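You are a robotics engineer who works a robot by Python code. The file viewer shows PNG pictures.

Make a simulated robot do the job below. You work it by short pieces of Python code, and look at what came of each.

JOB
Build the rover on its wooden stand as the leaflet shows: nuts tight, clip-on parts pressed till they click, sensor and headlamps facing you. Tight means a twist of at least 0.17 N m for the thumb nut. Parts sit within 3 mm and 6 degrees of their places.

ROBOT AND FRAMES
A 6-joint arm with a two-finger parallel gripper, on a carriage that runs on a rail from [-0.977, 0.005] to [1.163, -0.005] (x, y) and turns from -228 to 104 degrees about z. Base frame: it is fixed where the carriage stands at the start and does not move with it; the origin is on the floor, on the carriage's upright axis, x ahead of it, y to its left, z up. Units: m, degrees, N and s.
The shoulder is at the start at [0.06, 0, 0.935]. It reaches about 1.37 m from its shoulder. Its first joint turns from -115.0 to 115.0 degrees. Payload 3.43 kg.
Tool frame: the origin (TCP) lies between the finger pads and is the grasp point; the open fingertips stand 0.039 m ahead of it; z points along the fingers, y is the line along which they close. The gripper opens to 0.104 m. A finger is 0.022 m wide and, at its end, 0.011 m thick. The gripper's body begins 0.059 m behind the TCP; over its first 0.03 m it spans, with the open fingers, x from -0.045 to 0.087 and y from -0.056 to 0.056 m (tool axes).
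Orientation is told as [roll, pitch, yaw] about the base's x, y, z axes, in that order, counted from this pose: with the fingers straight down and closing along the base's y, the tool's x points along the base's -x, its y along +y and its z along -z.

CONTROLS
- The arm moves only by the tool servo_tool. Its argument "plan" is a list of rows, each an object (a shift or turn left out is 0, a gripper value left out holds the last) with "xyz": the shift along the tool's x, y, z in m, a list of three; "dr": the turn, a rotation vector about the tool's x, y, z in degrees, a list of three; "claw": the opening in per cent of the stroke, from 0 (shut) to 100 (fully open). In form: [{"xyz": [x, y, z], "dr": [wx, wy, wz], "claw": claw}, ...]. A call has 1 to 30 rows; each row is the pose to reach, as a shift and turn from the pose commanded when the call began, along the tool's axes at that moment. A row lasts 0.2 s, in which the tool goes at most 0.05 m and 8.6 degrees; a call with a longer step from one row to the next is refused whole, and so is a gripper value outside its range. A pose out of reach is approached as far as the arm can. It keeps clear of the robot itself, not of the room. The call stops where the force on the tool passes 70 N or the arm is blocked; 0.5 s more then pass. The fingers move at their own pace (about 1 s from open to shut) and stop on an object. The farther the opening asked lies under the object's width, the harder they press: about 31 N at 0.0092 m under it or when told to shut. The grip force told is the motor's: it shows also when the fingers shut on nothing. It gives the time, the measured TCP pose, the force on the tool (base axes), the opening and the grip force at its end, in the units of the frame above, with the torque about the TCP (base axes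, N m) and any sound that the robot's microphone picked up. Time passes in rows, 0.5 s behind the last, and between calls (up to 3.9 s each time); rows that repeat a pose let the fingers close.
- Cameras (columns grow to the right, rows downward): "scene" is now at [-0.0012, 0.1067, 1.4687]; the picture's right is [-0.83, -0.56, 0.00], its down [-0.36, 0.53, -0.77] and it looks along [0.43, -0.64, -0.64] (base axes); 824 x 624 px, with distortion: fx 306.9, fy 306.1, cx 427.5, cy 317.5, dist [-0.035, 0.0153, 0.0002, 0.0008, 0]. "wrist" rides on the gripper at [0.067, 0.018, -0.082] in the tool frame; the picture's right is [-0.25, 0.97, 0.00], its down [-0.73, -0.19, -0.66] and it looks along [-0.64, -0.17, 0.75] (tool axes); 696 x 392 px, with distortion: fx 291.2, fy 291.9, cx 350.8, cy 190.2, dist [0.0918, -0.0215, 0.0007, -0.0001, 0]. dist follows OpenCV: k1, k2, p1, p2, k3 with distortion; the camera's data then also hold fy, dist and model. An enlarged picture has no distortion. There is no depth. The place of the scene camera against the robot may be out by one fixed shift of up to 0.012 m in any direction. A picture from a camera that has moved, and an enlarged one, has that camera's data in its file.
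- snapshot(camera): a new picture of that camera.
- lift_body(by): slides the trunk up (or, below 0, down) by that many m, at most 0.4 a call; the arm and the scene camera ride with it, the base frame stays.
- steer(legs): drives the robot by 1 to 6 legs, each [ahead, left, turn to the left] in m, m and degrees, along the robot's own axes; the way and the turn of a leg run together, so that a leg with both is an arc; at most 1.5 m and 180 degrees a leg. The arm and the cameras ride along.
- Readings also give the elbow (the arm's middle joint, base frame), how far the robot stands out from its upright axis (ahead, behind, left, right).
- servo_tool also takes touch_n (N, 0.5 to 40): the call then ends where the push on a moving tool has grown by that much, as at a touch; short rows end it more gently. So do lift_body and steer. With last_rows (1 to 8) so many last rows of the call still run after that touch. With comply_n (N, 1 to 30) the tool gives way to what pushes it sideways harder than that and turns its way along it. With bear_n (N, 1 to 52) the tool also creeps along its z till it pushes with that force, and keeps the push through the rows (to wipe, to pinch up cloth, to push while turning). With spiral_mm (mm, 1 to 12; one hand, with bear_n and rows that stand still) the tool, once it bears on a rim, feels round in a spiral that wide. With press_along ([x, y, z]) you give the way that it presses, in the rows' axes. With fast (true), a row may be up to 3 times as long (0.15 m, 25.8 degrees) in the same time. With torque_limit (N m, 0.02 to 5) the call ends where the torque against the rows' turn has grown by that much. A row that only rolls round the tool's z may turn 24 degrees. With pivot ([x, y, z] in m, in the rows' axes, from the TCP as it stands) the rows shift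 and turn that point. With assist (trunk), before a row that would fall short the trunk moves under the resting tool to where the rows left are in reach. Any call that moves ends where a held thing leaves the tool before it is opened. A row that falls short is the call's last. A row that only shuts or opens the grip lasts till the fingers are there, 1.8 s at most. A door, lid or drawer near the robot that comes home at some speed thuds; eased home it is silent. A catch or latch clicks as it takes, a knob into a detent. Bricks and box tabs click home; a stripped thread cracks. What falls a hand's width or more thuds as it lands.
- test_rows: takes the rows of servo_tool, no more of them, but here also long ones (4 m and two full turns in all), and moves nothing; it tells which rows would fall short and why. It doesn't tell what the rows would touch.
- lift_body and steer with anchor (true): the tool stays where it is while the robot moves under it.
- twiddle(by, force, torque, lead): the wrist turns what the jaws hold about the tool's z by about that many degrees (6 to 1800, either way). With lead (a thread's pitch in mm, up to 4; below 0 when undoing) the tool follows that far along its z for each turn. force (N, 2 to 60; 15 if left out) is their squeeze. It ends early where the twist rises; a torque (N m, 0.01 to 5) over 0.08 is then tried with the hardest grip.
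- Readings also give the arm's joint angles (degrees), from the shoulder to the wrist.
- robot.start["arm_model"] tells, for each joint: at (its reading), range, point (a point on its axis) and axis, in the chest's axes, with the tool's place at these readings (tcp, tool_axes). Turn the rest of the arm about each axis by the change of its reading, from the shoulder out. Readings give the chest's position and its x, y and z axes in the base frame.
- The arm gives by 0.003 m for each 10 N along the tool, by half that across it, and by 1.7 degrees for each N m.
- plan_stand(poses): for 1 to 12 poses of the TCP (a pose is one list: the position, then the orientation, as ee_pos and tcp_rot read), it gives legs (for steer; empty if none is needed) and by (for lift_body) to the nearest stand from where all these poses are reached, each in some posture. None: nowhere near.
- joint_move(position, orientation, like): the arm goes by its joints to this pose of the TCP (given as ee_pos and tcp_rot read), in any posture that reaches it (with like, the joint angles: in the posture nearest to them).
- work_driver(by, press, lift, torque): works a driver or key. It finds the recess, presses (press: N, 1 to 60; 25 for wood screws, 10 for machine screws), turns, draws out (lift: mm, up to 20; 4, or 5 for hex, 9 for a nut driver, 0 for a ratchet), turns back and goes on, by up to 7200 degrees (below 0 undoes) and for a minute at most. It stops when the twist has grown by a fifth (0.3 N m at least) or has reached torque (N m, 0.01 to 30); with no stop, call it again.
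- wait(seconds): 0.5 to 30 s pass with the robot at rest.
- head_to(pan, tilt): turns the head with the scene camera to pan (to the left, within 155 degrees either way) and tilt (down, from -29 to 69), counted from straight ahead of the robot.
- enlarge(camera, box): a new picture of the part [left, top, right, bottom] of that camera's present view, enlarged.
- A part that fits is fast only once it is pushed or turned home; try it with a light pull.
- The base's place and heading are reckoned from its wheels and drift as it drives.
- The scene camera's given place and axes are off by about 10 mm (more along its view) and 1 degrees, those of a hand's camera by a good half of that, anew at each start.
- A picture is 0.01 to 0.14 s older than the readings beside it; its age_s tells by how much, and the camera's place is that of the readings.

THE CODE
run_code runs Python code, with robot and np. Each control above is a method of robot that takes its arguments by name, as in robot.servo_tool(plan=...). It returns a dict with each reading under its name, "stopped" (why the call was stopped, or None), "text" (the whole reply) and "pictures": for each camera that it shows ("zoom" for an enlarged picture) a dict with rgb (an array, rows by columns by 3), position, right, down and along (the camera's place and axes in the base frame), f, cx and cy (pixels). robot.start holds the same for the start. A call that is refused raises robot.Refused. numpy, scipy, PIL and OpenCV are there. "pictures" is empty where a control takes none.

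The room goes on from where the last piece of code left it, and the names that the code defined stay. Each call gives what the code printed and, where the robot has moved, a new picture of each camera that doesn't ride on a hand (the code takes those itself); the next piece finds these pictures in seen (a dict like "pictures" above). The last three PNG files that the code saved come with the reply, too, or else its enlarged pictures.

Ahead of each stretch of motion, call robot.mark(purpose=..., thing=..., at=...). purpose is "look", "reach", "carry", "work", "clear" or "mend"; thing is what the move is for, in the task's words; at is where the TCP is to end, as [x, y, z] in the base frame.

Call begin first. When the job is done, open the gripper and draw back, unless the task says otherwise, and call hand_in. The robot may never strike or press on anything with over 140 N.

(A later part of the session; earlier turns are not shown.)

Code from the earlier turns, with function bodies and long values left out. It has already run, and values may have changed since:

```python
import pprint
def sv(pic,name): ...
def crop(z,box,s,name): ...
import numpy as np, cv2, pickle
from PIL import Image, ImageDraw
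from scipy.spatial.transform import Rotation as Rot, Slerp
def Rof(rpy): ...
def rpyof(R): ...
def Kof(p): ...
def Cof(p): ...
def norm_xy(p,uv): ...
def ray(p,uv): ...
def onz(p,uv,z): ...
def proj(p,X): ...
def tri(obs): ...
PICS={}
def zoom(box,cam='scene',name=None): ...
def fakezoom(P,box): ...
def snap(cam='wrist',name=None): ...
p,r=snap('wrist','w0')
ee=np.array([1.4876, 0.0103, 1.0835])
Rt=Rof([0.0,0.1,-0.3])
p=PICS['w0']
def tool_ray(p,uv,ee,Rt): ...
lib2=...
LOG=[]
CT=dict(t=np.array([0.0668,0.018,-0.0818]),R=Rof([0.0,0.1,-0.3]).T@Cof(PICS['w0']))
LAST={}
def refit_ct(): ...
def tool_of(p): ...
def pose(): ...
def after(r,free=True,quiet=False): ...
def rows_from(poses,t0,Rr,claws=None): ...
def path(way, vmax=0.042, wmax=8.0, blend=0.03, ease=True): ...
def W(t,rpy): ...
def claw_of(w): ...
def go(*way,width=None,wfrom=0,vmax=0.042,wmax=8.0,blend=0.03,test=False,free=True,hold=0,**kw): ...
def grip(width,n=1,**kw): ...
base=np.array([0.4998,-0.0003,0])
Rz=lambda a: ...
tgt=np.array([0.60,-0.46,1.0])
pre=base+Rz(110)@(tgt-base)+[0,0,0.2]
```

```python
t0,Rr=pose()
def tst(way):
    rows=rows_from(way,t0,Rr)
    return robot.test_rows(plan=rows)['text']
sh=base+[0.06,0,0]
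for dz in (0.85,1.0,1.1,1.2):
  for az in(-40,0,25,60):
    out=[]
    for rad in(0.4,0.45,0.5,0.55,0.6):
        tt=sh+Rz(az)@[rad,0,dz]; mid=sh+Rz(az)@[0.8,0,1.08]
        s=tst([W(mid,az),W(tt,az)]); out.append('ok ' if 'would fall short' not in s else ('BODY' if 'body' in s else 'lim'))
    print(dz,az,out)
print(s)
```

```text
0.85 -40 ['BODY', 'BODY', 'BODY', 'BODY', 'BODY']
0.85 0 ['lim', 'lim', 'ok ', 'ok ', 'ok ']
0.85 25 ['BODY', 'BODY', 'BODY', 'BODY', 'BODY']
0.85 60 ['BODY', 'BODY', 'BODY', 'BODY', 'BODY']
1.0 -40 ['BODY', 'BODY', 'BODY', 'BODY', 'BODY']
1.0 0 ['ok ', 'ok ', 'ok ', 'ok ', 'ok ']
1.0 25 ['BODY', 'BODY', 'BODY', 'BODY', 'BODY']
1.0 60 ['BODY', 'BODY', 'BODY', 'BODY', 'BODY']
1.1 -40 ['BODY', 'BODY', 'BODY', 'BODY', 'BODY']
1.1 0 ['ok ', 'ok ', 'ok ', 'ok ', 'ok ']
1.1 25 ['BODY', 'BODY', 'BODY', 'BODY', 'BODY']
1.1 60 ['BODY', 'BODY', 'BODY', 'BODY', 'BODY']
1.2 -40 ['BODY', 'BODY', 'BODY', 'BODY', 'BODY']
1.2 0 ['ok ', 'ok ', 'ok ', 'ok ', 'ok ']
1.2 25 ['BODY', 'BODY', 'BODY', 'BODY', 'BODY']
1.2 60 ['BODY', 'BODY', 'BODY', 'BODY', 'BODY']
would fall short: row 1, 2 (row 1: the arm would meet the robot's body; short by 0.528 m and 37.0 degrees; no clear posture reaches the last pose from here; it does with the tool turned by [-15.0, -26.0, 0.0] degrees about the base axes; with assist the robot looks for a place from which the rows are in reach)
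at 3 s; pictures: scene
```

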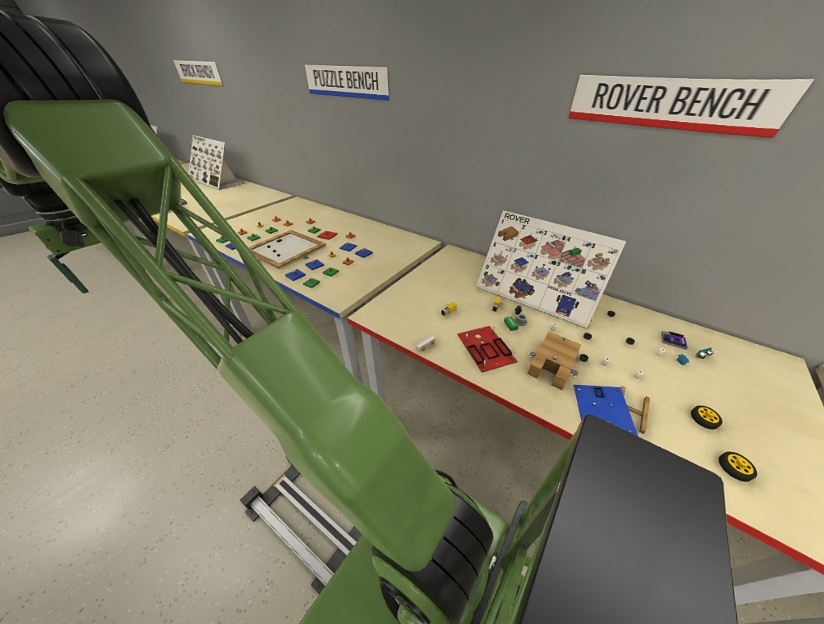

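```python
for az in(-90,-60,-40,-25,-15,15,25,40,60):
    way=[W(sh+Rz(a)@[0.8,0,1.08],a) for a in np.linspace(0,az,16)]
    print(az,tst(way)[:230])
print()
for az in(-40,25):
    print(az,tst([W(sh+Rz(az)@[0.8,0,1.08],az)])[:300])
```

```text
-90 would fall short: row 5, 6, 7, 8, 9, 10, 11, 12, 13, 14, 15, 16 (row 5: the arm would meet the robot's body; short by 0.033 m and 2.0 degrees; another posture of the arm reaches the last pose; with assist the robot looks for a pla
-60 would fall short: row 7, 8, 9, 10, 11, 12, 13, 14, 15, 16 (row 7: the arm would meet the robot's body; short by 0.033 m and 2.0 degrees; no clear posture reaches the last pose from here; with assist the robot looks for a place fro
-40 would fall short: row 10, 11, 12, 13, 14, 15, 16 (row 10: the arm would meet the robot's body; short by 0.032 m and 2.0 degrees; no clear posture reaches the last pose from here; with assist the robot looks for a place from which 
-25 would fall short: row 15, 16 (row 15: the arm would meet the robot's body; short by 0.023 m and 2.0 degrees; no clear posture reaches the last pose from here; it does with the tool turned by [-14.0, 6.0, 0.0] degrees about the bas
-15 every row is in reach
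15 every row is in reach
25 would fall short: row 14, 15, 16 (row 14: the arm would meet the robot's body; short by 0.012 m and 1.0 degrees; no clear posture reaches the last pose from here; it does with the tool turned by [10.0, 28.0, 0.0] degrees about the
40 would fall short: row 9, 10, 11, 12, 13, 14, 15, 16 (row 9: the arm would meet the robot's body; short by 0.008 m and 1.0 degrees; no clear posture reaches the last pose from here; with assist the robot looks for a place from whic
60 would fall short: row 7, 8, 9, 10, 11, 12, 13, 14, 15, 16 (row 7: the arm would meet the robot's body; short by 0.044 m and 3.0 degrees; no clear posture reaches the last pose from here; it does with the tool turned by [-15.0, -26

-40 would fall short: row 1 (row 1: the arm would meet the robot's body; short by 0.255 m and 16.0 degrees; no clear posture reaches the last pose from here; with assist the robot looks for a place from which the rows are in reach)
25 would fall short: row 1 (row 1: the arm would meet the robot's body; short by 0.06 m and 4.0 degrees; no clear posture reaches the last pose from here; it does with the tool turned by [10.0, 28.0, 0.0] degrees about the base axes; with assist the robot looks for a place from which the rows are in re
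at 3 s; pictures: scene
```

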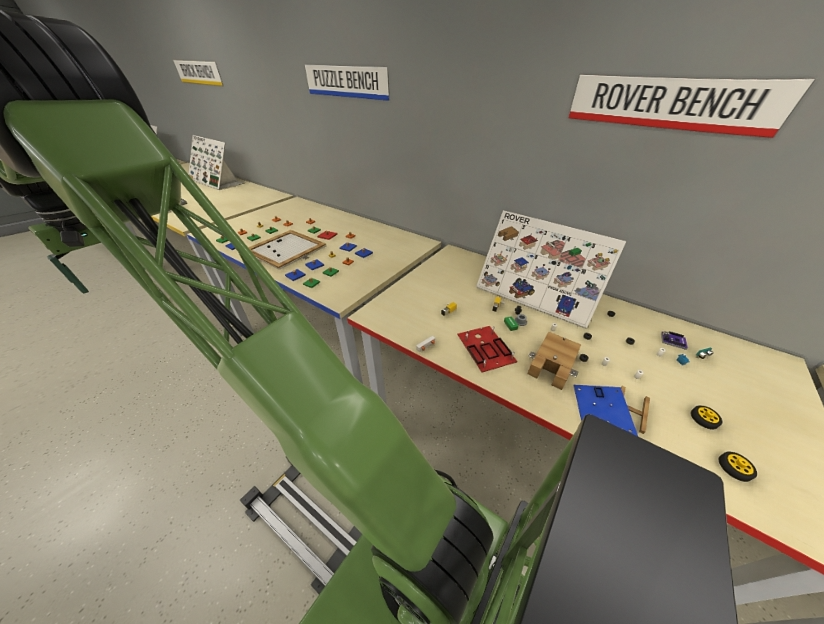

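```python
import re
def lim(rad,z,sgn):
    A=np.arange(0,29)*3.0*sgn
    way=[W(sh+[0.8,0,1.08],0)]+[W(sh+Rz(a)@[rad,0,z],a) for a in A]
    s=tst(way)
    m=re.search(r'row (\d+):',s)
    if not m: return 'all'
    i=int(m.group(1))-2
    return f"{A[max(i-1,0)]:.0f}{'B' if 'body' in s else 'L'}"
for z in(0.45,0.6,0.75,0.85,1.0,1.15,1.3):
    print(z,[(rad,lim(rad,z,-1),lim(rad,z,1)) for rad in(0.45,0.55,0.7,0.85,1.0,1.1)])
```

```text
0.45 [(0.45, '-21B', '21B'), (0.55, '-21B', '21B'), (0.7, '-21B', '18B'), (0.85, '-21B', '21B'), (1.0, '-21B', '18B'), (1.1, '-21B', '18B')]
0.6 [(0.45, '-0L', '0L'), (0.55, '-21B', '21B'), (0.7, '-21B', '21B'), (0.85, '-21B', '21B'), (1.0, '-21B', '18B'), (1.1, '-21B', '18B')]
0.75 [(0.45, '-0L', '0L'), (0.55, '-21B', '18B'), (0.7, '-21B', '18B'), (0.85, '-21B', '21B'), (1.0, '-21B', '18B'), (1.1, '-21B', '21B')]
0.85 [(0.45, '-0L', '0L'), (0.55, '-21B', '18B'), (0.7, '-21B', '18B'), (0.85, '-21B', '21B'), (1.0, '-21B', '18B'), (1.1, '-21B', '18B')]
1.0 [(0.45, '-21B', '21B'), (0.55, '-21B', '21B'), (0.7, '-21B', '18B'), (0.85, '-21B', '21B'), (1.0, '-21B', '18B'), (1.1, '-21B', '18B')]
1.15 [(0.45, '-21B', '21B'), (0.55, '-21B', '18B'), (0.7, '-21B', '18B'), (0.85, '-21B', '21B'), (1.0, '-21B', '18B'), (1.1, '-0L', '0L')]
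1.3 [(0.45, '-21B', '21B'), (0.55, '-21B', '18B'), (0.7, '-21B', '18B'), (0.85, '-21B', '21B'), (1.0, '-6L', '6L'), (1.1, '-0L', '0L')]
at 3 s; pictures: scene
```

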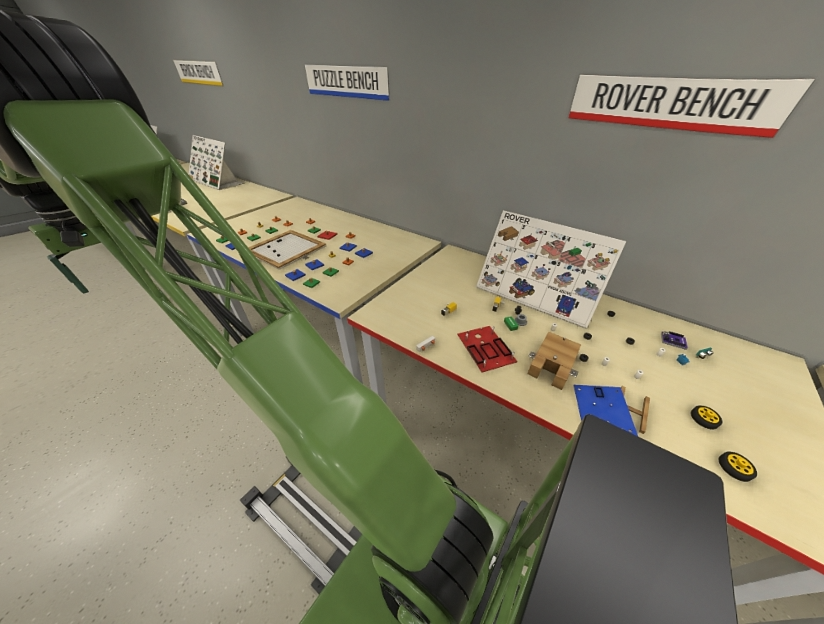

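```python
pre=base+np.array([0.50,0,1.2])
robot.mark(purpose="reach",thing="red chassis plate",at=[0.762,-0.48,1.0])
go(W(pre,0),vmax=0.048)
r=robot.steer(legs=[[0.4,0,0],[0,0,-106]]); after(r); print(r['text'])
```

```text
t 6.1 pos [ 0.9997 -0.0015  1.1981] rpy [ 0.   -0.18 -0.28] F [-0.3, -0.9, 0.5] T [0.01, 0.03, -0.06] w 0.1043 gf 0.0 J [-0.5, -1.4, 0.0, 124.5, 0.0, 56.7, 0.5] stop None ["joints allow a turn about the tool's z of: [170.0, -170.0]"]
t 13.0 pos [ 0.7543 -0.4851  1.1999] rpy [  -0.01   -0.08 -106.54] F [-0.8, 1.0, -0.2] T [-0.04, 0.02, 0.03] w 0.1043 gf 0.1 J [-0.5, -1.4, 0.0, 124.5, 0.1, 56.9, 0.0] stop None []
time_s: 13.0
ee_pos: [0.7545, -0.4844, 1.2007]
tcp_rot: [0.1, -0.1, -106.5]
contact_force: [-0.8, 1.0, -0.2]
torque: [-0.04, 0.02, 0.03]
grip_width: 0.1043
grasp_force: 0.1
joint angles: [-0.5, -1.4, 0.0, 124.5, 0.1, 56.9, 0.0]
elbow: [0.8712, -0.0908, 1.6243]
trunk travel left (down, up): [-0.55, 0.44]
robot x, y, heading: [0.8959, -0.0046, -107.1]
stands out: [0.734, 0.307, 0.514, 2.053]
chest position: [0.8962, -0.0038, 0.9334]
chest axes: [[-0.2919, -0.9564, 0.0], [0.9564, -0.2919, 0.0], [0.0, 0.0, 1.0]]
head pan, tilt: [-56.3, 40.0]
at 13 s; pictures: scene
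```

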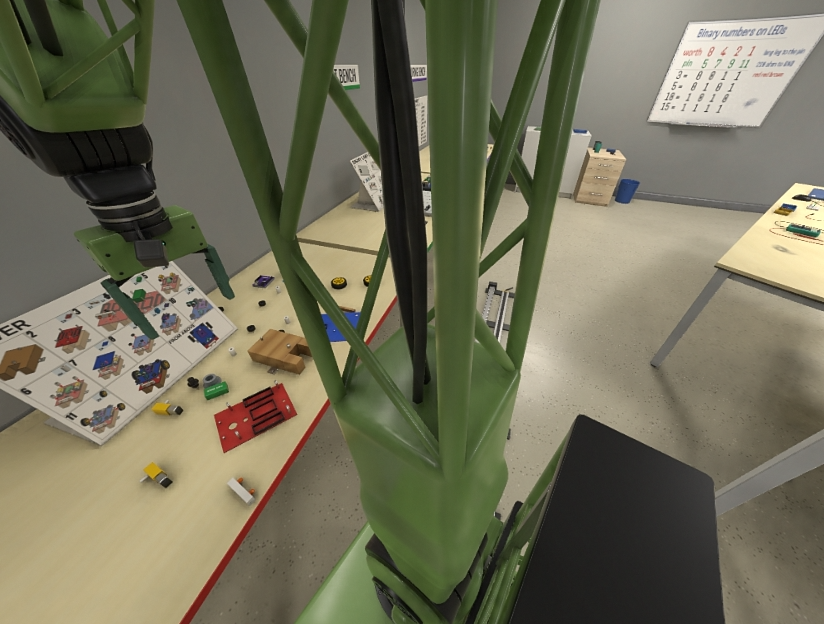

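```python
def tiles(name,cam='wrist',box=None,nx=4,ny=3):
    """a sharp undistorted mosaic of the present view, from enlargements"""
    P=robot.snapshot(camera=cam)['pictures'][cam]; H,Wd=P['rgb'].shape[:2]
    l,t,r_,b=box or (0,0,Wd,H)
    zs=[]
    for j in range(ny):
        for i in range(nx):
            w=(r_-l)/nx;h=(b-t)/ny
            zs.append(robot.enlarge(camera=cam,box=[int(max(0,l+i*w-2)),int(max(0,t+j*h-2)),int(min(Wd,l+(i+1)*w+2)),int(min(H,t+(j+1)*h+2))])['pictures']['zoom'])
    f=float(np.median([z['f'] for z in zs]))
    c=norm_xy(P,[(l,t),(r_,t),(l,b),(r_,b),((l+r_)/2,t),((l+r_)/2,b),(l,(t+b)/2),(r_,(t+b)/2)]); lo,hi=c.min(0),c.max(0)
    size=tuple(np.ceil((hi-lo)*f).astype(int)); M={k:P[k] for k in('position','right','down','along')}; M.update(f=f,cx=-lo[0]*f,cy=-lo[1]*f,cam=cam)
    acc=np.zeros((size[1],size[0],3),np.float32); ws=np.zeros((size[1],size[0]),np.float32)
    for z in zs:
        s=f/z['f']; A=np.array([[s,0,M['cx']-s*z['cx']],[0,s,M['cy']-s*z['cy']]])
        h,w=z['rgb'].shape[:2]; yy,xx=np.mgrid[:h,:w]; wt=np.clip(np.minimum(np.minimum(xx,w-1-xx),np.minimum(yy,h-1-yy))-1.5,0,30).astype(np.float32)
        wi=cv2.warpAffine(wt,A,size); acc+=cv2.warpAffine(z['rgb'].astype(np.float32),A,size,flags=cv2.INTER_CUBIC)*wi[...,None]; ws+=wi
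    M['rgb']=np.clip(acc/np.maximum(ws,1e-6)[...,None],0,255).astype(np.uint8); PICS[name]=M
    return M
def show(name,box=None,out=None,maxw=1400,pts=None,gain=1.0,rot=False):
    M=PICS[name] if isinstance(name,str) else name; im=Image.fromarray(np.clip(M['rgb']*float(gain),0,255).astype(np.uint8))
    box=box or (0,0,im.width,im.height); im=im.crop(tuple(int(b) for b in box)); s=min(maxw/im.width,1000/im.height)
    im=im.resize((int(im.width*s),int(im.height*s)),Image.LANCZOS)
    if pts is not None:
        d=ImageDraw.Draw(im)
        for u,v in pts:
            u=(u-int(box[0])+.5)*s-.5;v=(v-int(box[1])+.5)*s-.5; d.line([u-5,v,u+5,v],fill=(0,255,255)); d.line([u,v-5,u,v+5],fill=(0,255,255))
    if rot: im=im.rotate(180)
    im.save((out or name)+'.png'); print(out or name,'scale',round(s,4),'box',box,M['rgb'].shape)
tiles('h1',box=(0,0,696,330),nx=4,ny=3)
tiles('s2','scene',box=(100,260,400,520),nx=3,ny=3)
robot.mark(purpose="reach",thing="red chassis plate",at=[0.754,-0.485,1.0])
r=robot.lift_body(by=-0.2); after(r)
robot.mark(purpose="look",thing="parts on the rover bench",at=[0.754,-0.485,1.0])
r=robot.head_to(pan=-15,tilt=36); after(r)
tiles('h2',box=(0,0,696,330),nx=4,ny=3)
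show('h1');show('h2')
```

```text
t 16.0 pos [ 0.7547 -0.4839  1.0003] rpy [  -0.02   -0.13 -106.44] F [0.0, 0.8, -0.5] T [0.03, -0.03, 0.04] w 0.1043 gf 0.0 J [-0.6, -1.4, 0.0, 124.5, 0.0, 56.9, 0.1] stop None []
t 17.5 pos [ 0.7547 -0.4839  1.0004] rpy [  -0.02   -0.12 -106.44] F [-0.9, -0.4, -0.5] T [-0.02, -0.01, 0.0] w 0.1043 gf 0.1 J [-0.6, -1.4, 0.0, 124.5, 0.0, 56.9, 0.1] stop None []
h1 scale 0.6143 box (0, 0, 2279, 1134) (1134, 2279, 3)
h2 scale 0.6143 box (0, 0, 2279, 1134) (1134, 2279, 3)
at 17 s; pictures: scene, h1.png, h2.png
```

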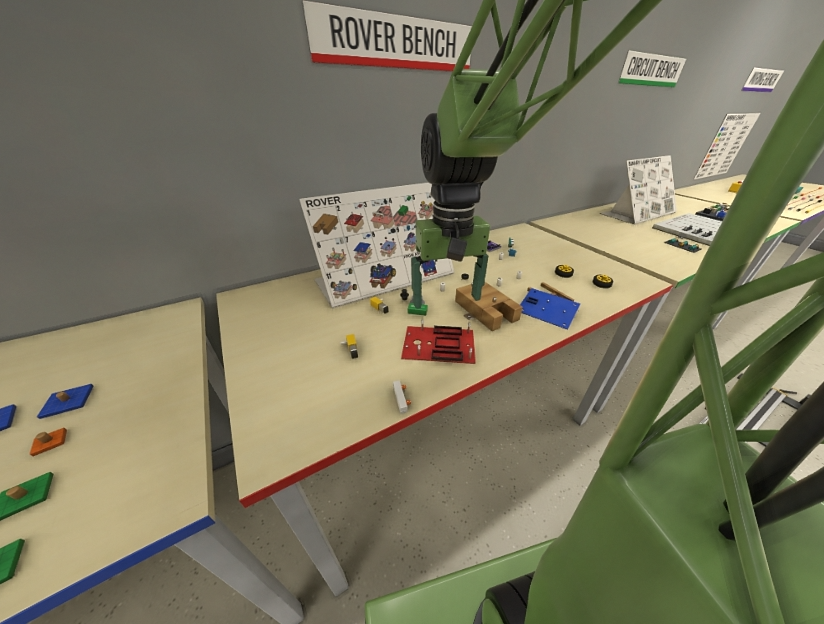

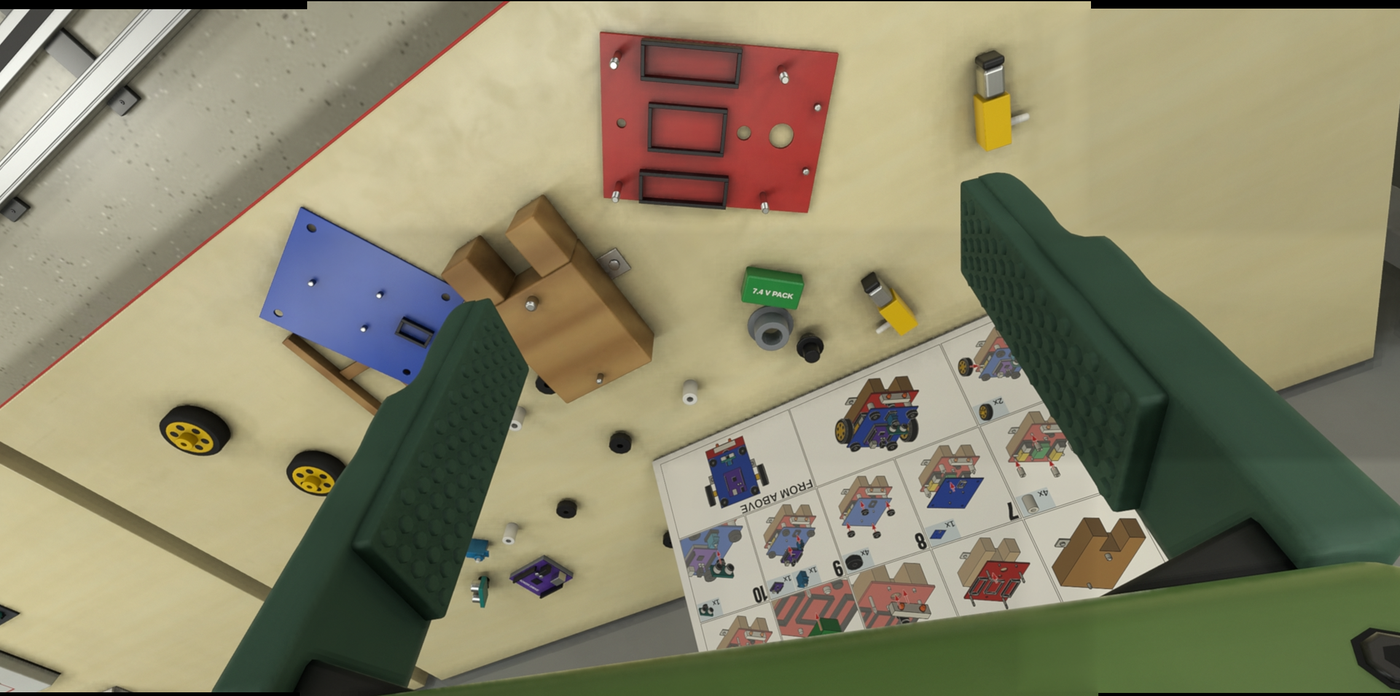

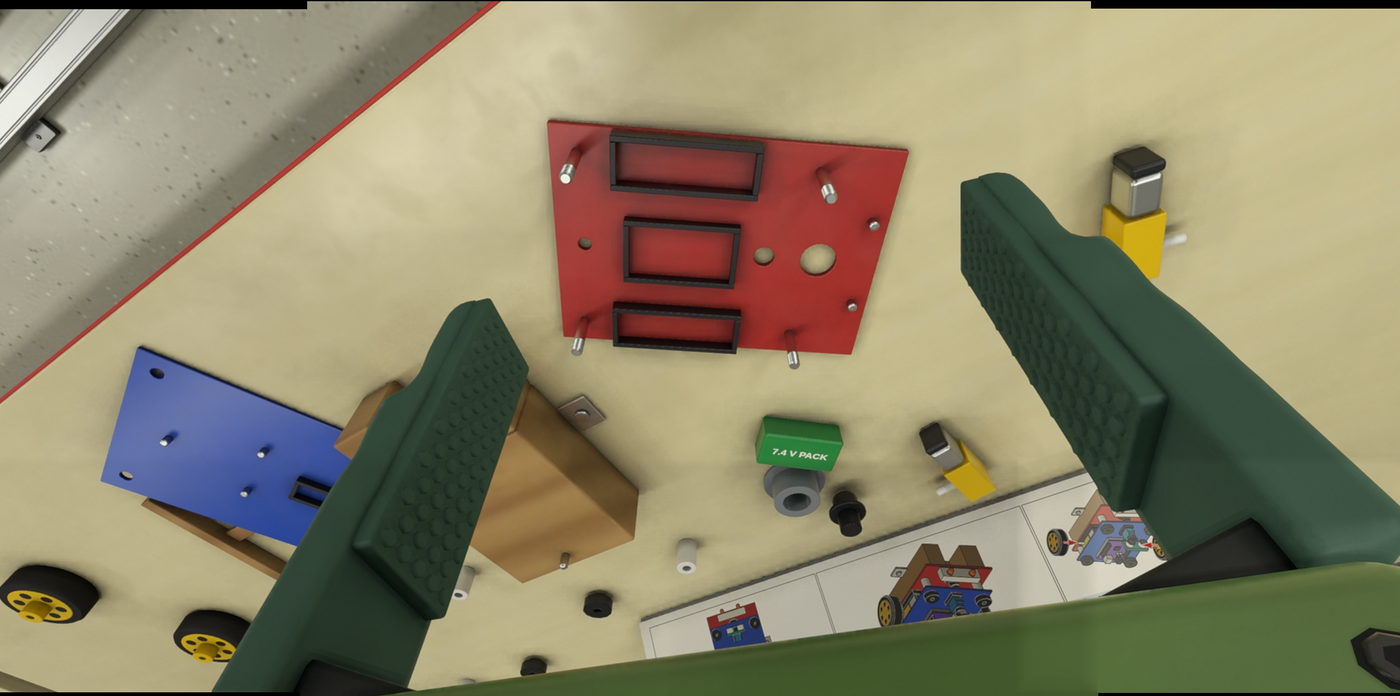

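```python
tiles('s3','scene',box=(290,180,630,430),nx=3,ny=3)
s=0.6143
def up(uv,s=0.6143,o=(0,0)): return ((uv[0]+.5)/s-.5+o[0],(uv[1]+.5)/s-.5+o[1])
for k,(a,b) in dict(hole=((781,135),(818,258)),hole2=((744,133),(764,256)),hole3=((622,123),(585,243)),c1=((600,32),(548,121)),c2=((838,53),(908,151)),c3=((807,212),(851,354)),c4=((603,198),(564,336)),pinR=((600,380),(563,566)),sp1=((690,398),(686,568))).items():
    print(k,tri([(PICS['h1'],up(a)),(PICS['h2'],up(b))]))
zoom([340,195,425,240],'scene','a'); zoom([320,235,425,300],'scene','b'); zoom([395,310,485,375],'scene','c')
```

```text
hole (array([ 0.7552, -0.6053,  0.7649]), [0.0011352264214104315, 0.0011352264214103663])
hole2 (array([ 0.7303, -0.589 ,  0.764 ]), [0.0007345156435251236, 0.0007345156435251126])
hole3 (array([ 0.6508, -0.532 ,  0.764 ]), [0.0006091377695216543, 0.0006091377695218371])
c1 (array([ 0.6732, -0.473 ,  0.7577]), [0.0007612172068224972, 0.0007612172068226462])
c2 (array([ 0.8173, -0.5728,  0.7689]), [0.0013803544778404468, 0.001380354477840348])
c3 (array([ 0.7462, -0.6708,  0.773 ]), [0.0012412185707418033, 0.0012412185707418306])
c4 (array([ 0.6021, -0.5731,  0.7665]), [9.063349178826184e-06, 9.063349178725852e-06])
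pinR (array([ 0.5179, -0.6921,  0.8317]), [0.0002982836706869355, 0.00029828367068677385])
sp1 (array([ 0.5622, -0.7771,  0.7997]), [0.00018510480749914623, 0.0001851048074990908])
at 17 s; pictures: a.png, b.png, c.png
```

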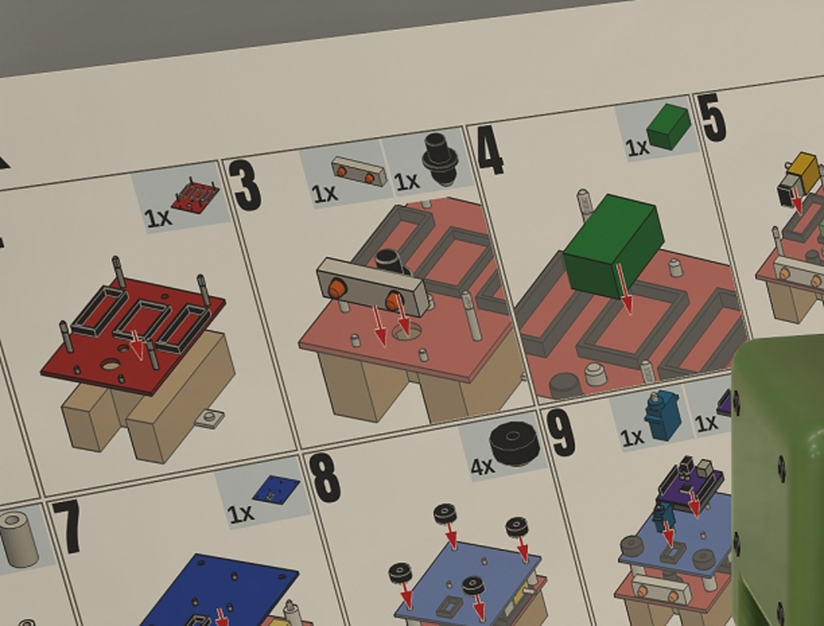

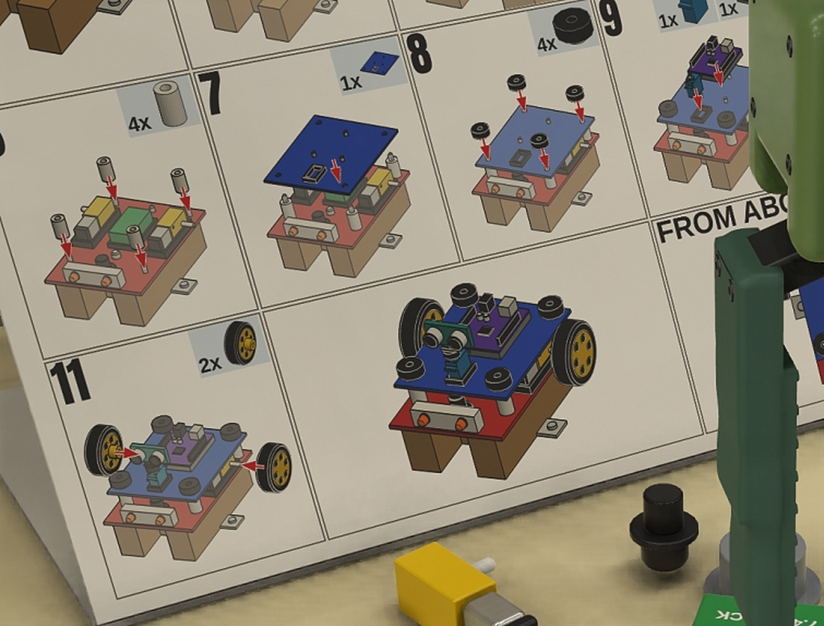

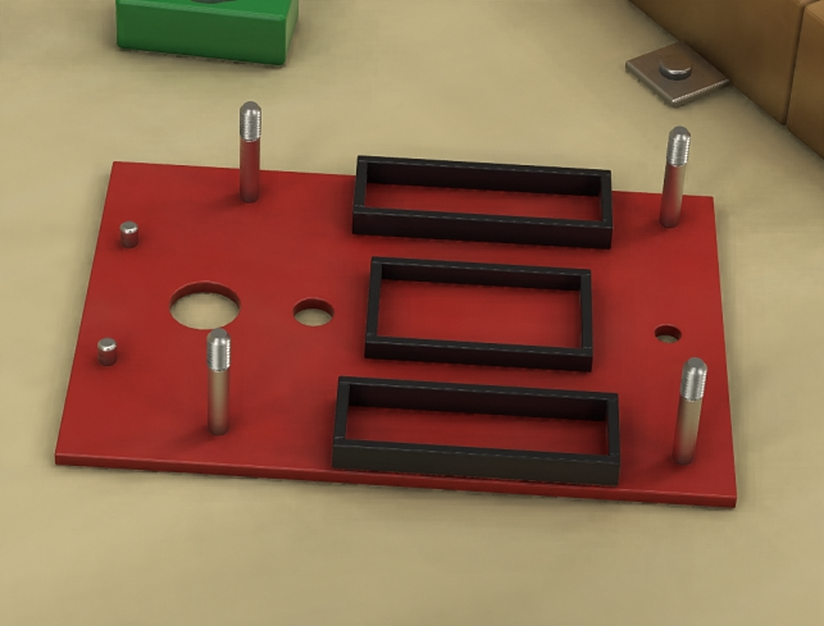

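```python
robot.mark(purpose="reach",thing="red chassis plate",at=[0.695,-0.56,0.92])
go(W([0.735,-0.525,0.965],-160),width=0.085)
tiles('h3',box=(0,0,696,330),nx=5,ny=4); show('h3')
go(W([0.695,-0.56,0.925],-215))
tiles('h4',box=(0,0,696,330),nx=5,ny=4); show('h4')
tiles('s4','scene',box=(330,260,600,420),nx=3,ny=2); show('s4')
```

```text
t 19.6 pos [ 0.7366 -0.5252  0.965 ] rpy [   0.01   -0.08 -160.11] F [-0.4, 0.4, -0.5] T [-0.02, 0.02, -0.03] w 0.0847 gf 0.0 J [0.3, 3.7, 0.0, 123.6, 0.0, 52.6, 52.8] stop None ["joints allow a turn about the tool's z of: [120.0, -220.0]"]
h3 scale 0.4685 box (0, 0, 2988, 1487) (1487, 2988, 3)
t 21.6 pos [ 0.694  -0.5608  0.9237] rpy [ -0.38   0.29 145.25] F [0.5, 0.0, 0.6] T [0.01, -0.01, 0.01] w 0.0847 gf 0.0 J [3.6, 9.4, 0.0, 122.2, 0.5, 48.7, 103.8] stop None ["joints allow a turn about the tool's z of: [60.0, -270.0]"]
h4 scale 0.4685 box (0, 0, 2988, 1487) (1487, 2988, 3)
s4 scale 0.6958 box (0, 0, 2012, 1197) (1197, 2012, 3)
at 22 s; pictures: scene, h3.png, h4.png, s4.png
```

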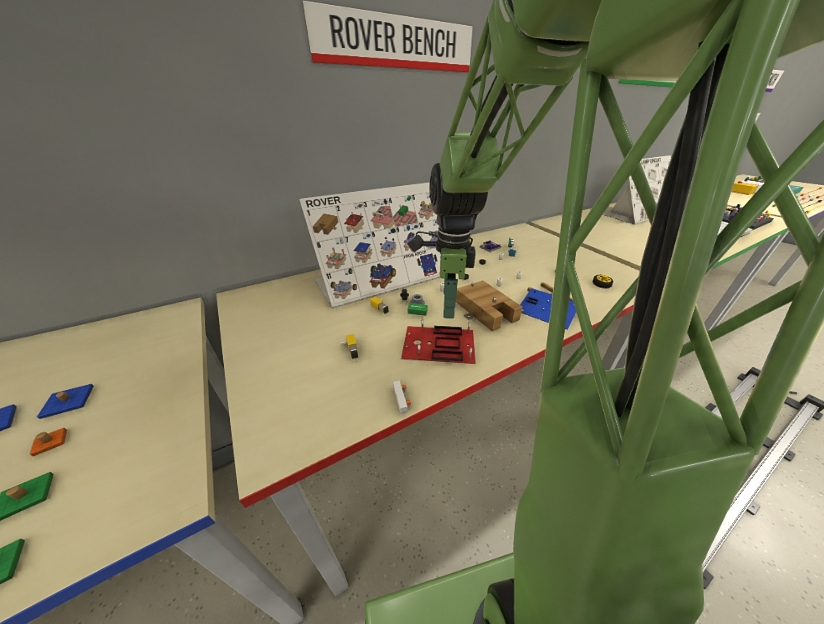

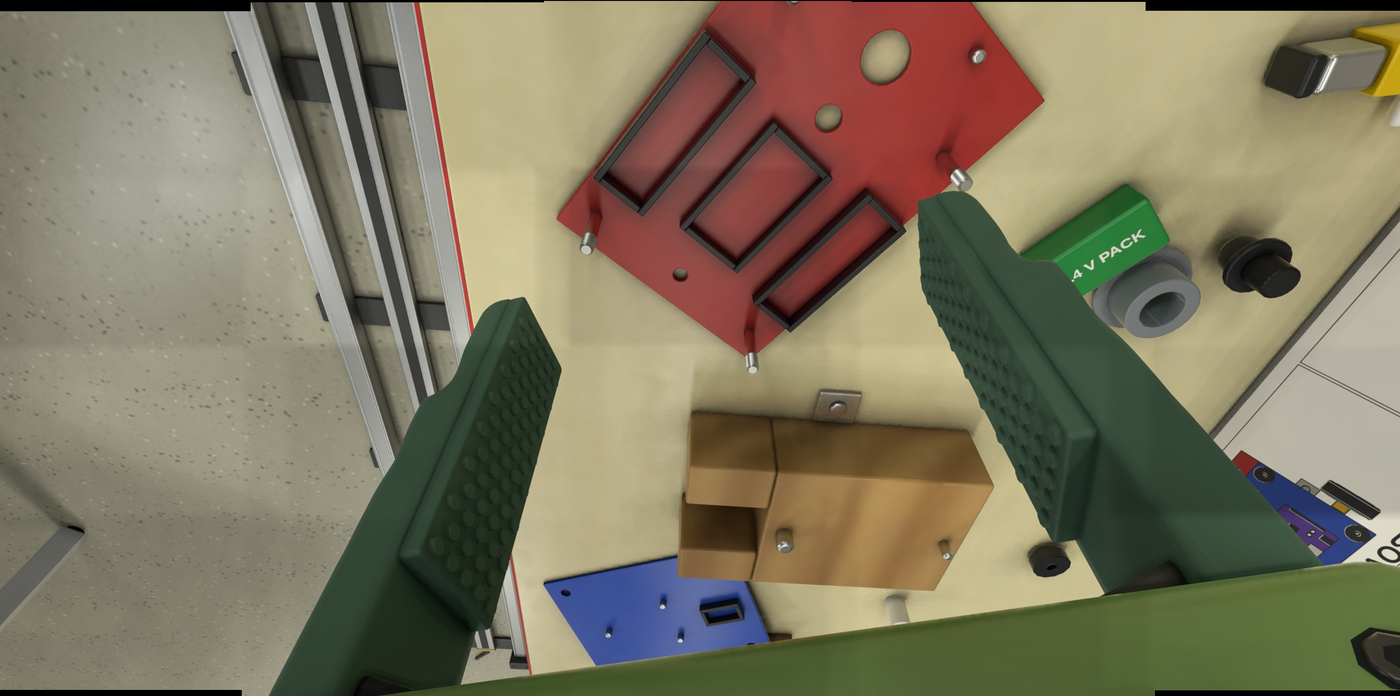

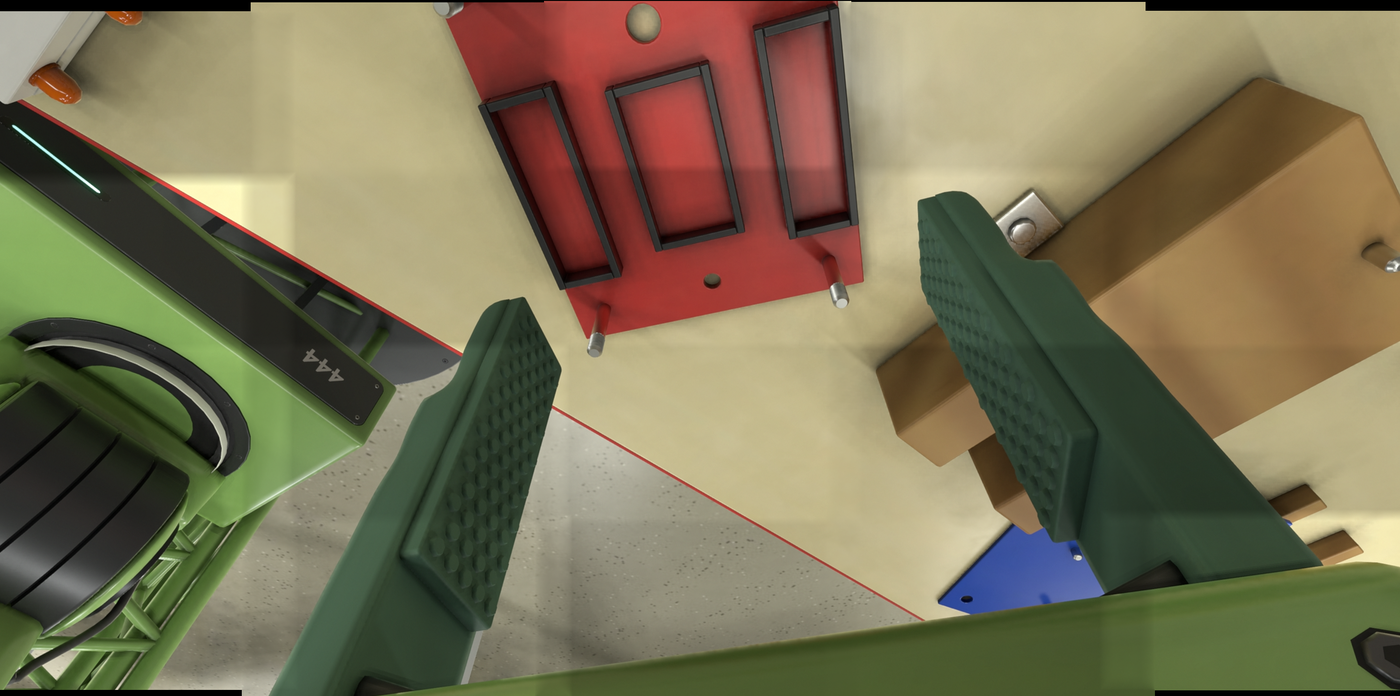

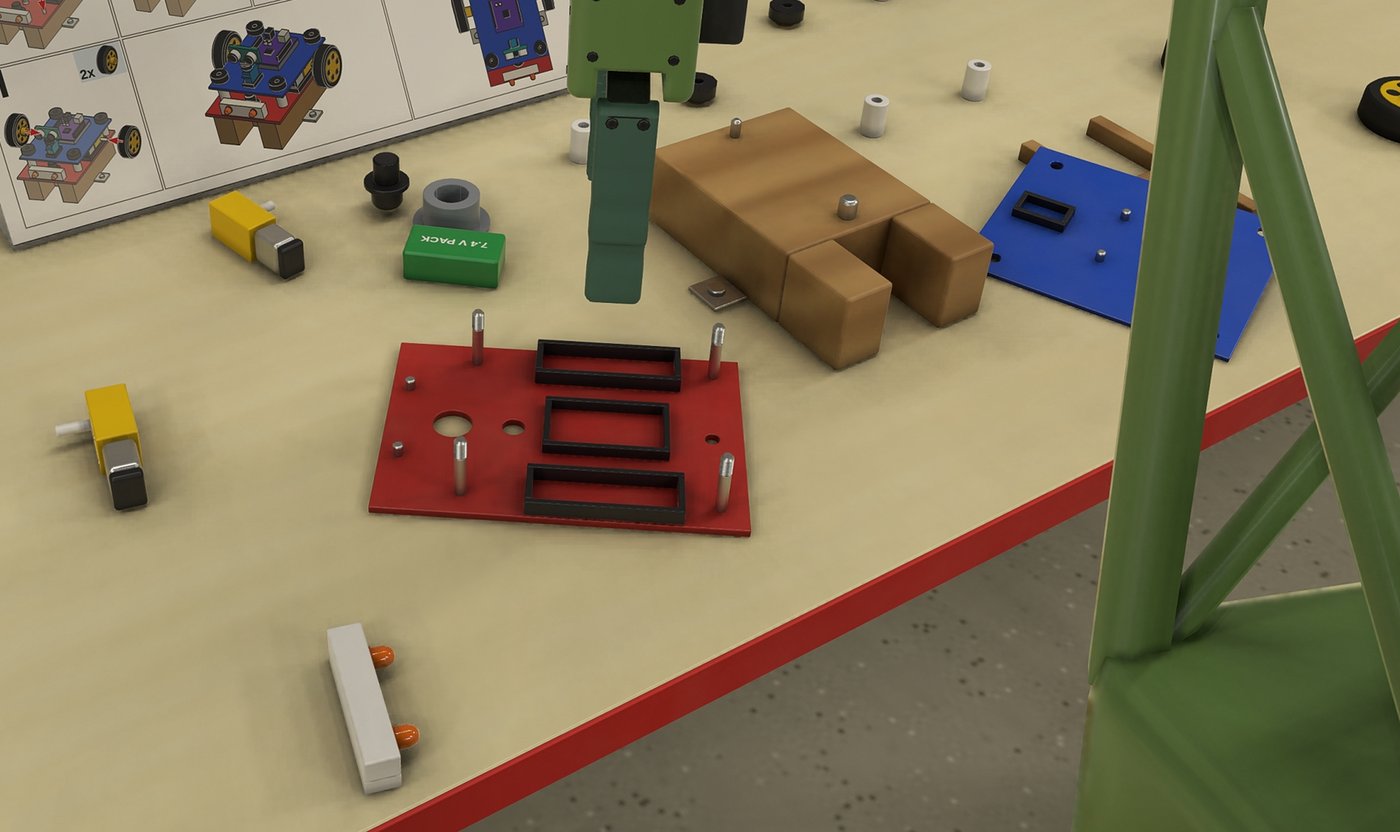

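```python
from scipy.optimize import least_squares
from scipy import ndimage as ndi
lib3 = r'''
CAL=dict(wrist=np.zeros(6),scene=np.zeros(6))
def cal(p,c=None):
    c=CAL[p.get('cam','wrist')] if c is None else c
    C=Cof(p); q=dict(p); C2=C@Rot.from_rotvec(c[3:6]).as_matrix()
    q['position']=np.array(p['position'])+C@c[:3]; q['right'],q['down'],q['along']=C2.T; return q
def pj(q,X):
    C=np.array([q['right'],q['down'],q['along']]).T
    Xc=(np.asarray(X,float).reshape(-1,3)-q['position'])@C
    return Xc[:,:2]/Xc[:,2:]*q['f']+[q['cx'],q['cy']]
def V(n): return cal(PICS[n])
'''
open('lib3.py','w').write(lib3); exec(lib3)
SC=dict(h1=.6143,h2=.6143,h3=.4685,h4=.4685,s4=.6958)
OB=dict(h1=dict(hole=(781,135),hole2=(744,133),hole3=(622,123),c1=(600,32),c2=(838,53),c3=(807,212),c4=(603,198),pinR=(600,380),sp1=(690,398),pinF=(531,305),stRR=(567,403),stRL=(652,360),nut2=(620,444)),
h2=dict(hole=(818,258),hole2=(764,256),hole3=(585,243),c1=(548,121),c2=(908,151),c3=(851,354),c4=(564,336),pinR=(563,566),sp1=(686,568),stRR=(523,582),stRL=(634,538),nut2=(597,609)),
h3=dict(hole=(885,57),hole2=(828,118),hole3=(680,274),c1=(557,218),c3=(1044,100),pinF=(785,546),pinR=(948,554),stRL=(993,486),stRR=(934,590),nut2=(1052,567)),
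h4=dict(hole2=(643,22),hole3=(712,280),c1=(586,338),c4=(863,282),stRL=(1362,115)),
s4=dict(hole=(452,423),hole2=(513,427),hole3=(712,439),c1=(750,531),c2=(370,507),c3=(401,344),c4=(737,363),pinF=(848,198),pinR=(736,120),stRR=(789,108)))
names=sorted({k for v in OB.values() for k in v})
X0=np.array([tri([(PICS[v],up(o[k],SC[v])) for v,o in OB.items() if k in o])[0] for k in names])
FING=[('fR',1,[(280,54),(280,134),(444,258),(420,354)]),('fL',-1,[(364,47),(399,110),(256,272),(324,335)])]
def res(x):
    cw,cs=x[:6],x[6:12]; hw,zb=x[12:14]; X=x[14:].reshape(-1,3); R=[]
    for v,o in OB.items():
        q=cal(PICS[v],cs if v[0]=='s' else cw)
        for k,uv in o.items(): R+=list((pj(q,X[names.index(k)])[0]-up(uv,SC[v]))*SC[v])
    for n,sg,pts in FING:
        q=cal(PICS[n],cw); t,Rt_=tool_of(PICS[n])
        for (xx,zz),uv in zip([(hw,.039),(-hw,.039),(hw,zb),(-hw,zb)],pts):
            R+=list((pj(q,t+Rt_@[xx,sg*.0522,zz])[0]-uv)*0.4)
    R+=list(cs[:3]/0.015)
    return np.array(R)
refit_ct(); print(CT)
sol=least_squares(res,np.r_[np.zeros(12),.01,-.026,X0.ravel()],x_scale=0.01,loss='soft_l1')
x=sol.x; print('wrist',x[:3],np.degrees(x[3:6]),'scene',x[6:9],np.degrees(x[9:12]),x[12:14]); print('rms',np.sqrt(np.mean(sol.fun**2)))
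print(np.round(sol.fun,1))
PT=dict(zip(names,x[14:].reshape(-1,3))); pprint.pprint(PT)
CAL['wrist']=x[:6].copy(); CAL['scene']=x[6:12].copy()
```

```text
{'t': array([ 0.0669,  0.0178, -0.0819]), 'R': array([[-0.2526, -0.7294, -0.6357],
       [ 0.9676, -0.1909, -0.1654],
       [-0.0007, -0.6569,  0.754 ]])}
wrist [-0.0046  0.0005 -0.0055] [0.8189 0.0418 0.2753] scene [-0.004  -0.0001  0.0022] [-0.4068  0.5769 -0.9985] [ 0.0101 -0.0293]
rms 0.5995736858646535
[ 0.7 -0.3  0.2 -1.2 -0.5 -1.1  0.1 -1.  -0.1 -0.4  0.8  0.3  0.6 -1.8 -0.1  0.6 -0.2 -0.   0.5  0.2  0.   0.1 -0.4  0.2  0.4  0.8  0.5  1.6  0.3  0.1  0.6
  0.2  0.3  0.3 -0.2  0.2 -0.3  0.  -0.3 -0.3  0.9  0.2  0.1  0.  -0.3  0.5  0.   0.9  0.3  2.4 -0.4  0.2 -0.2 -0.1  0.1  0.3 -0.5  0.6 -0.3 -0.  -0.1  0.5
 -0.6  0.5  0.1 -1.9 -0.2 -2.2 -1.7 -0.8  0.4 -0.1  0.2  0.1  0.2 -0.4  0.2 -0.4  0.   0.2  0.2  0.5  0.3 -0.3 -0.2  0.1 -0.1 -0.  -0.3 -0.1 -0.2 -0.1  0.5
 -0.8 -0.   0.5 -0.1  0.6 -0.  -0.5 -0.   0.6  0.   0.2  0.  -0.3  0.3  0.   0.  -0.2 -0.1 -0.6 -0.2 -0.7 -1.4  0.3 -0.3 -0.   0.1]
{'c1': array([ 0.6817, -0.4607,  0.7825]),
 'c2': array([ 0.8182, -0.5598,  0.782 ]),
 'c3': array([ 0.7483, -0.6582,  0.7801]),
 'c4': array([ 0.6116, -0.557 ,  0.7827]),
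 'hole': array([ 0.7582, -0.5895,  0.7824]),
 'hole2': array([ 0.7347, -0.5725,  0.7828]),
 'hole3': array([ 0.6586, -0.5176,  0.7826]),
 'nut2': array([ 0.4633, -0.7847,  0.7955]),
 'pinF': array([ 0.5225, -0.5862,  0.8351]),
 'pinR': array([ 0.5212, -0.6803,  0.8339]),
 'sp1': array([ 0.5658, -0.7628,  0.8029]),
 'stRL': array([ 0.5694, -0.6922,  0.8228]),
 'stRR': array([ 0.4702, -0.6927,  0.8218])}
at 22 s; pictures: none, as the robot has not moved
```

```python
lib4 = r'''
def ortho_img(n,c,yaw,ext,ppm=6,axes=None):
    q=V(n) if isinstance(n,str) else n
    x0,x1,y0,y1=ext
    xs=np.arange(x0,x1,1/ppm); ys=np.arange(y1,y0,-1/ppm)
    A=Rz(yaw) if axes is None else axes
    G=np.stack(np.meshgrid(xs,ys),-1).reshape(-1,2)*1e-3
    X=np.array(c)+G[:,:1]*A[:,0]+G[:,1:]*A[:,1]
    uv=pj(q,X).reshape(len(ys),len(xs),2).astype(np.float32)
    return cv2.remap(q['rgb'],uv[...,0],uv[...,1],cv2.INTER_CUBIC)
def ortho(n,c,yaw,ext,out=None,ppm=6,step=10,gain=1.0,axes=None,gamma=1.0,curves=None):
    a=ortho_img(n,c,yaw,ext,ppm,axes); a=np.clip(255*(a/255.*gain)**gamma,0,255).astype(np.uint8)
    im=Image.fromarray(a); d=ImageDraw.Draw(im); x0,x1,y0,y1=ext
    for gx in np.arange(np.ceil(x0/step)*step,x1,step):
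        d.text(((gx-x0)*ppm+2,0),'%g'%gx,fill=(0,255,255))
        for gy in np.arange(np.ceil(y0/step)*step,y1,step):
            u,v=(gx-x0)*ppm,(y1-gy)*ppm; k=5 if (gx==0 and gy==0) else 2
            d.line([u-k,v,u+k,v],fill=(0,255,255)); d.line([u,v-k,u,v+k],fill=(0,255,255))
    for gy in np.arange(np.ceil(y0/step)*step,y1,step): d.text((0,(y1-gy)*ppm),'%g'%gy,fill=(0,255,255))
    if out: im.save(out+'.png')
    return im
def sheet(ims,out,cols=None):
    cols=cols or len(ims); w=max(i.width for i in ims); h=max(i.height for i in ims); rows=-(-len(ims)//cols)
    S=Image.new('RGB',(w*cols,h*rows))
    for k,i in enumerate(ims): S.paste(i,((k%cols)*w,(k//cols)*h))
    S.save(out+'.png')
# ---- edge based model fit
def circ(c,r,n=36,R=np.eye(3),a0=0,a1=360):
    a=np.radians(np.linspace(a0,a1,n,endpoint=(a1-a0)<360)); N=np.c_[np.cos(a),np.sin(a),0*a]@R.T; T=np.c_[-np.sin(a),np.cos(a),0*a]@R.T
    return np.array(c)+r*N,T,N
def seg(a,b,n=12,m=0.08):
    a=np.array(a,float);b=np.array(b,float); s=np.linspace(m,1-m,n)[:,None]; T=(b-a)/np.linalg.norm(b-a)
    return a+(b-a)*s,np.tile(T,(n,1))
def rect(c,R,x0,x1,y0,y1,n=12,m=0.08):
    P=[np.array(c)+R@[x,y,0] for x,y in((x0,y0),(x1,y0),(x1,y1),(x0,y1))]
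    S=[seg(P[i],P[(i+1)%4],n,m) for i in range(4)]; X=np.vstack([s[0] for s in S]); T=np.vstack([s[1] for s in S])
    return X,T,np.cross(T,R[:,2])
def sil(XTN,h,cam,up=np.array([0,0,1.]),hole=False,only=None):
    """top curve -> silhouette of the prism of height h below it"""
    X,T,N=XTN; vis=(np.sum(N*(cam-X),1)>0)!=hole
    X=X-np.outer(vis*h,up)
    ok=np.ones(len(X),bool) if only is None else (vis if only=='bottom' else ~vis)
    return X,T,ok
def side(c,axis,r,h0,h1,cam,n=8):
    """the two silhouette lines of a cylinder"""
    c=np.array(c,float); axis=np.array(axis,float); v=cam-c; v=v-axis*(v@axis); D=np.linalg.norm(v); v/=D; w=np.cross(axis,v)
    k=r/D; s=np.linspace(h0,h1,n)[:,None]
    X=np.vstack([c+r*(k*v+sg*np.sqrt(1-k*k)*w)+s*axis for sg in(1,-1)])
    return X,np.vstack([np.tile(axis*sg,(n,1)) for sg in(1,-1)]),np.ones(2*n,bool)
def _edges(img,uv,nn,rad,ch,pol,thr):
    s=np.arange(-rad-1.5,rad+1.51,0.25); tt=np.c_[-nn[:,1],nn[:,0]]; acc=0
    for o in(-1.5,0,1.5):
        P=uv[:,None]+s[None,:,None]*nn[:,None]+o*tt[:,None]
        acc=acc+cv2.remap(img,P[...,0].astype(np.float32),P[...,1].astype(np.float32),cv2.INTER_LINEAR)
    acc=acc/3
    if ch is None: g=np.linalg.norm(ndi.gaussian_filter1d(acc,3,axis=1,order=1),axis=2)*4/1.7
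    else:
        g=ndi.gaussian_filter1d(acc@np.array(ch,float),3,axis=1,order=1)*4
        g=np.abs(g) if pol==0 else g*pol
    gw=g*np.exp(-0.5*(s/(1.2*rad))**2); gw[:,:6]=0; gw[:,-6:]=0; i=gw.argmax(1); k=np.arange(len(uv))
    for _ in range(3):
        i=np.clip(i,1,len(s)-2); i=i+(g[k,i+1]>g[k,i])*1-((g[k,i-1]>g[k,i])&(g[k,i-1]>g[k,i+1]))*1
    i=np.clip(i,1,len(s)-2); a,b,c=g[k,i-1],g[k,i],g[k,i+1]; den=a-2*b+c
    off=s[i]+0.25*np.clip(np.where(np.abs(den)>1e-9,0.5*(a-c)/np.where(np.abs(den)>1e-9,den,1),0),-1,1)
    H,Wd=img.shape[:2]; inside=(uv[:,0]>30)&(uv[:,0]<Wd-30)&(uv[:,1]>26)&(uv[:,1]<H-26)
    return off,(b>thr)&inside&(np.abs(off)<=rad)
def efit(model,p0,free,views,rads=(8,4,2.5),prior=None,thr=3,draw=None,calfree=(),verbose=True,pad=40,dw=700):
    """model(p,view,q)-> list of (X,T,ok,ch,pol); p is a dict. calfree: keys of p giving camera corrections"""
    p=dict(p0); imgs={v:PICS[v]['rgb'].astype(np.float32) for v in views}
    def getq(p,v):
        cam=PICS[v].get('cam','wrist'); c=CAL[cam].copy()
        for i in range(6): c[i]+=p.get(cam[0]+'c%d'%i,0)+p.get(v+'_%d'%i,0)
        return cal(PICS[v],c)
    def setp(x): d=dict(p); d.update(zip(free,x)); return d
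    for rad in rads:
        tg={}
        for v in views:
            q=getq(p,v); L=[]
            for X,T,ok,ch,pol in model(p,v,q):
                uv=pj(q,X); tt=pj(q,X+1e-4*T)-uv; tt/=np.linalg.norm(tt,axis=1)[:,None]+1e-12; nn=np.c_[-tt[:,1],tt[:,0]]
                off,good=_edges(imgs[v],uv,nn,rad,ch,pol,thr); L.append((uv+off[:,None]*nn,nn,good&ok))
            tg[v]=L
        def f(x,split=False):
            d=setp(x); R={}
            for v in views:
                q=getq(d,v)
                R[v]=np.concatenate([np.sum((pj(q,m[0])-t)*nn,1)[g] for m,(t,nn,g) in zip(model(d,v,q),tg[v])])
            if split: return R
            return np.concatenate(list(R.values())+[[(d[k]-m)/s for k,(m,s) in (prior or {}).items()]])
        sol=least_squares(f,[p[k] for k in free],loss='cauchy',f_scale=max(0.5,rad/5),x_scale='jac',max_nfev=30); p=setp(sol.x)
    R=f(sol.x,True)
    if verbose:
        try: sd=np.sqrt(np.diag(np.linalg.pinv(sol.jac.T@sol.jac)))*0.7
        except Exception: sd=np.zeros(len(free))
        print('  '.join('%s=%.5f(%.5f)'%(k,p[k],s) for k,s in zip(free,sd))); print({v:(len(r),round(float(np.median(np.abs(r))),2) if len(r) else None) for v,r in R.items()})
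    if draw:
        ims=[]
        for v in views:
            q=getq(p,v); ms=model(p,v,q); U=np.vstack([pj(q,m[0])[m[2]] for m in ms]); H,Wd=imgs[v].shape[:2]
            lo=np.clip(U.min(0)-pad,0,[Wd-50,H-50]).astype(int); hi=np.clip(U.max(0)+pad,50,[Wd,H]).astype(int); s=dw/max(hi-lo)
            im=Image.fromarray(PICS[v]['rgb']).crop((*lo,*hi)); im=im.resize((int(im.width*s),int(im.height*s)),Image.BICUBIC); d=ImageDraw.Draw(im)
            for m,(t,nn,g) in zip(ms,tg[v]):
                for (u,w),gg,ok in zip((pj(q,m[0])-lo+.5)*s-.5,g,m[2]):
                    if ok: d.ellipse([u-1.2,w-1.2,u+1.2,w+1.2],fill=(0,255,255) if gg else (255,0,255))
            ims.append(im)
        sheet(ims,draw,cols=min(len(ims),2 if len(ims)<5 else 3))
    return p
'''
open('lib4.py','w').write(lib4); exec(lib4)
d=PT['hole']-PT['hole3']; yawc=np.degrees(np.arctan2(d[1],d[0])); cc=(PT['c1']+PT['c2']+PT['c3']+PT['c4'])/4; print(yawc,cc)
for k in('hole','hole2','hole3','c1','c2','c3','c4'): print(k,Rz(-yawc)@(PT[k]-cc)*1e3)
ortho('h2',[*cc[:2],0.7825],yawc,(-95,95,-70,70),'a',ppm=7)
ortho('h4',[*cc[:2],0.7905],yawc,(-95,95,-70,70),'b',ppm=7)
ortho('s4',[*cc[:2],0.7905],yawc,(-95,95,-70,70),'c',ppm=7)
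```

```text
-35.82901354542321 [ 0.715  -0.5589  0.7818]
hole [53.0108  0.5114  0.5677]
hole2 [23.9373  0.5177  0.9354]
hole3 [-69.9129   0.5114   0.7422]
c1 [-84.4563  60.191    0.7178]
c2 [84.2189 59.7116  0.1756]
c3 [ 85.1325 -60.9808  -1.7703]
c4 [-84.8951 -58.9218   0.8769]
at 22 s; pictures: a.png, b.png, c.png
```

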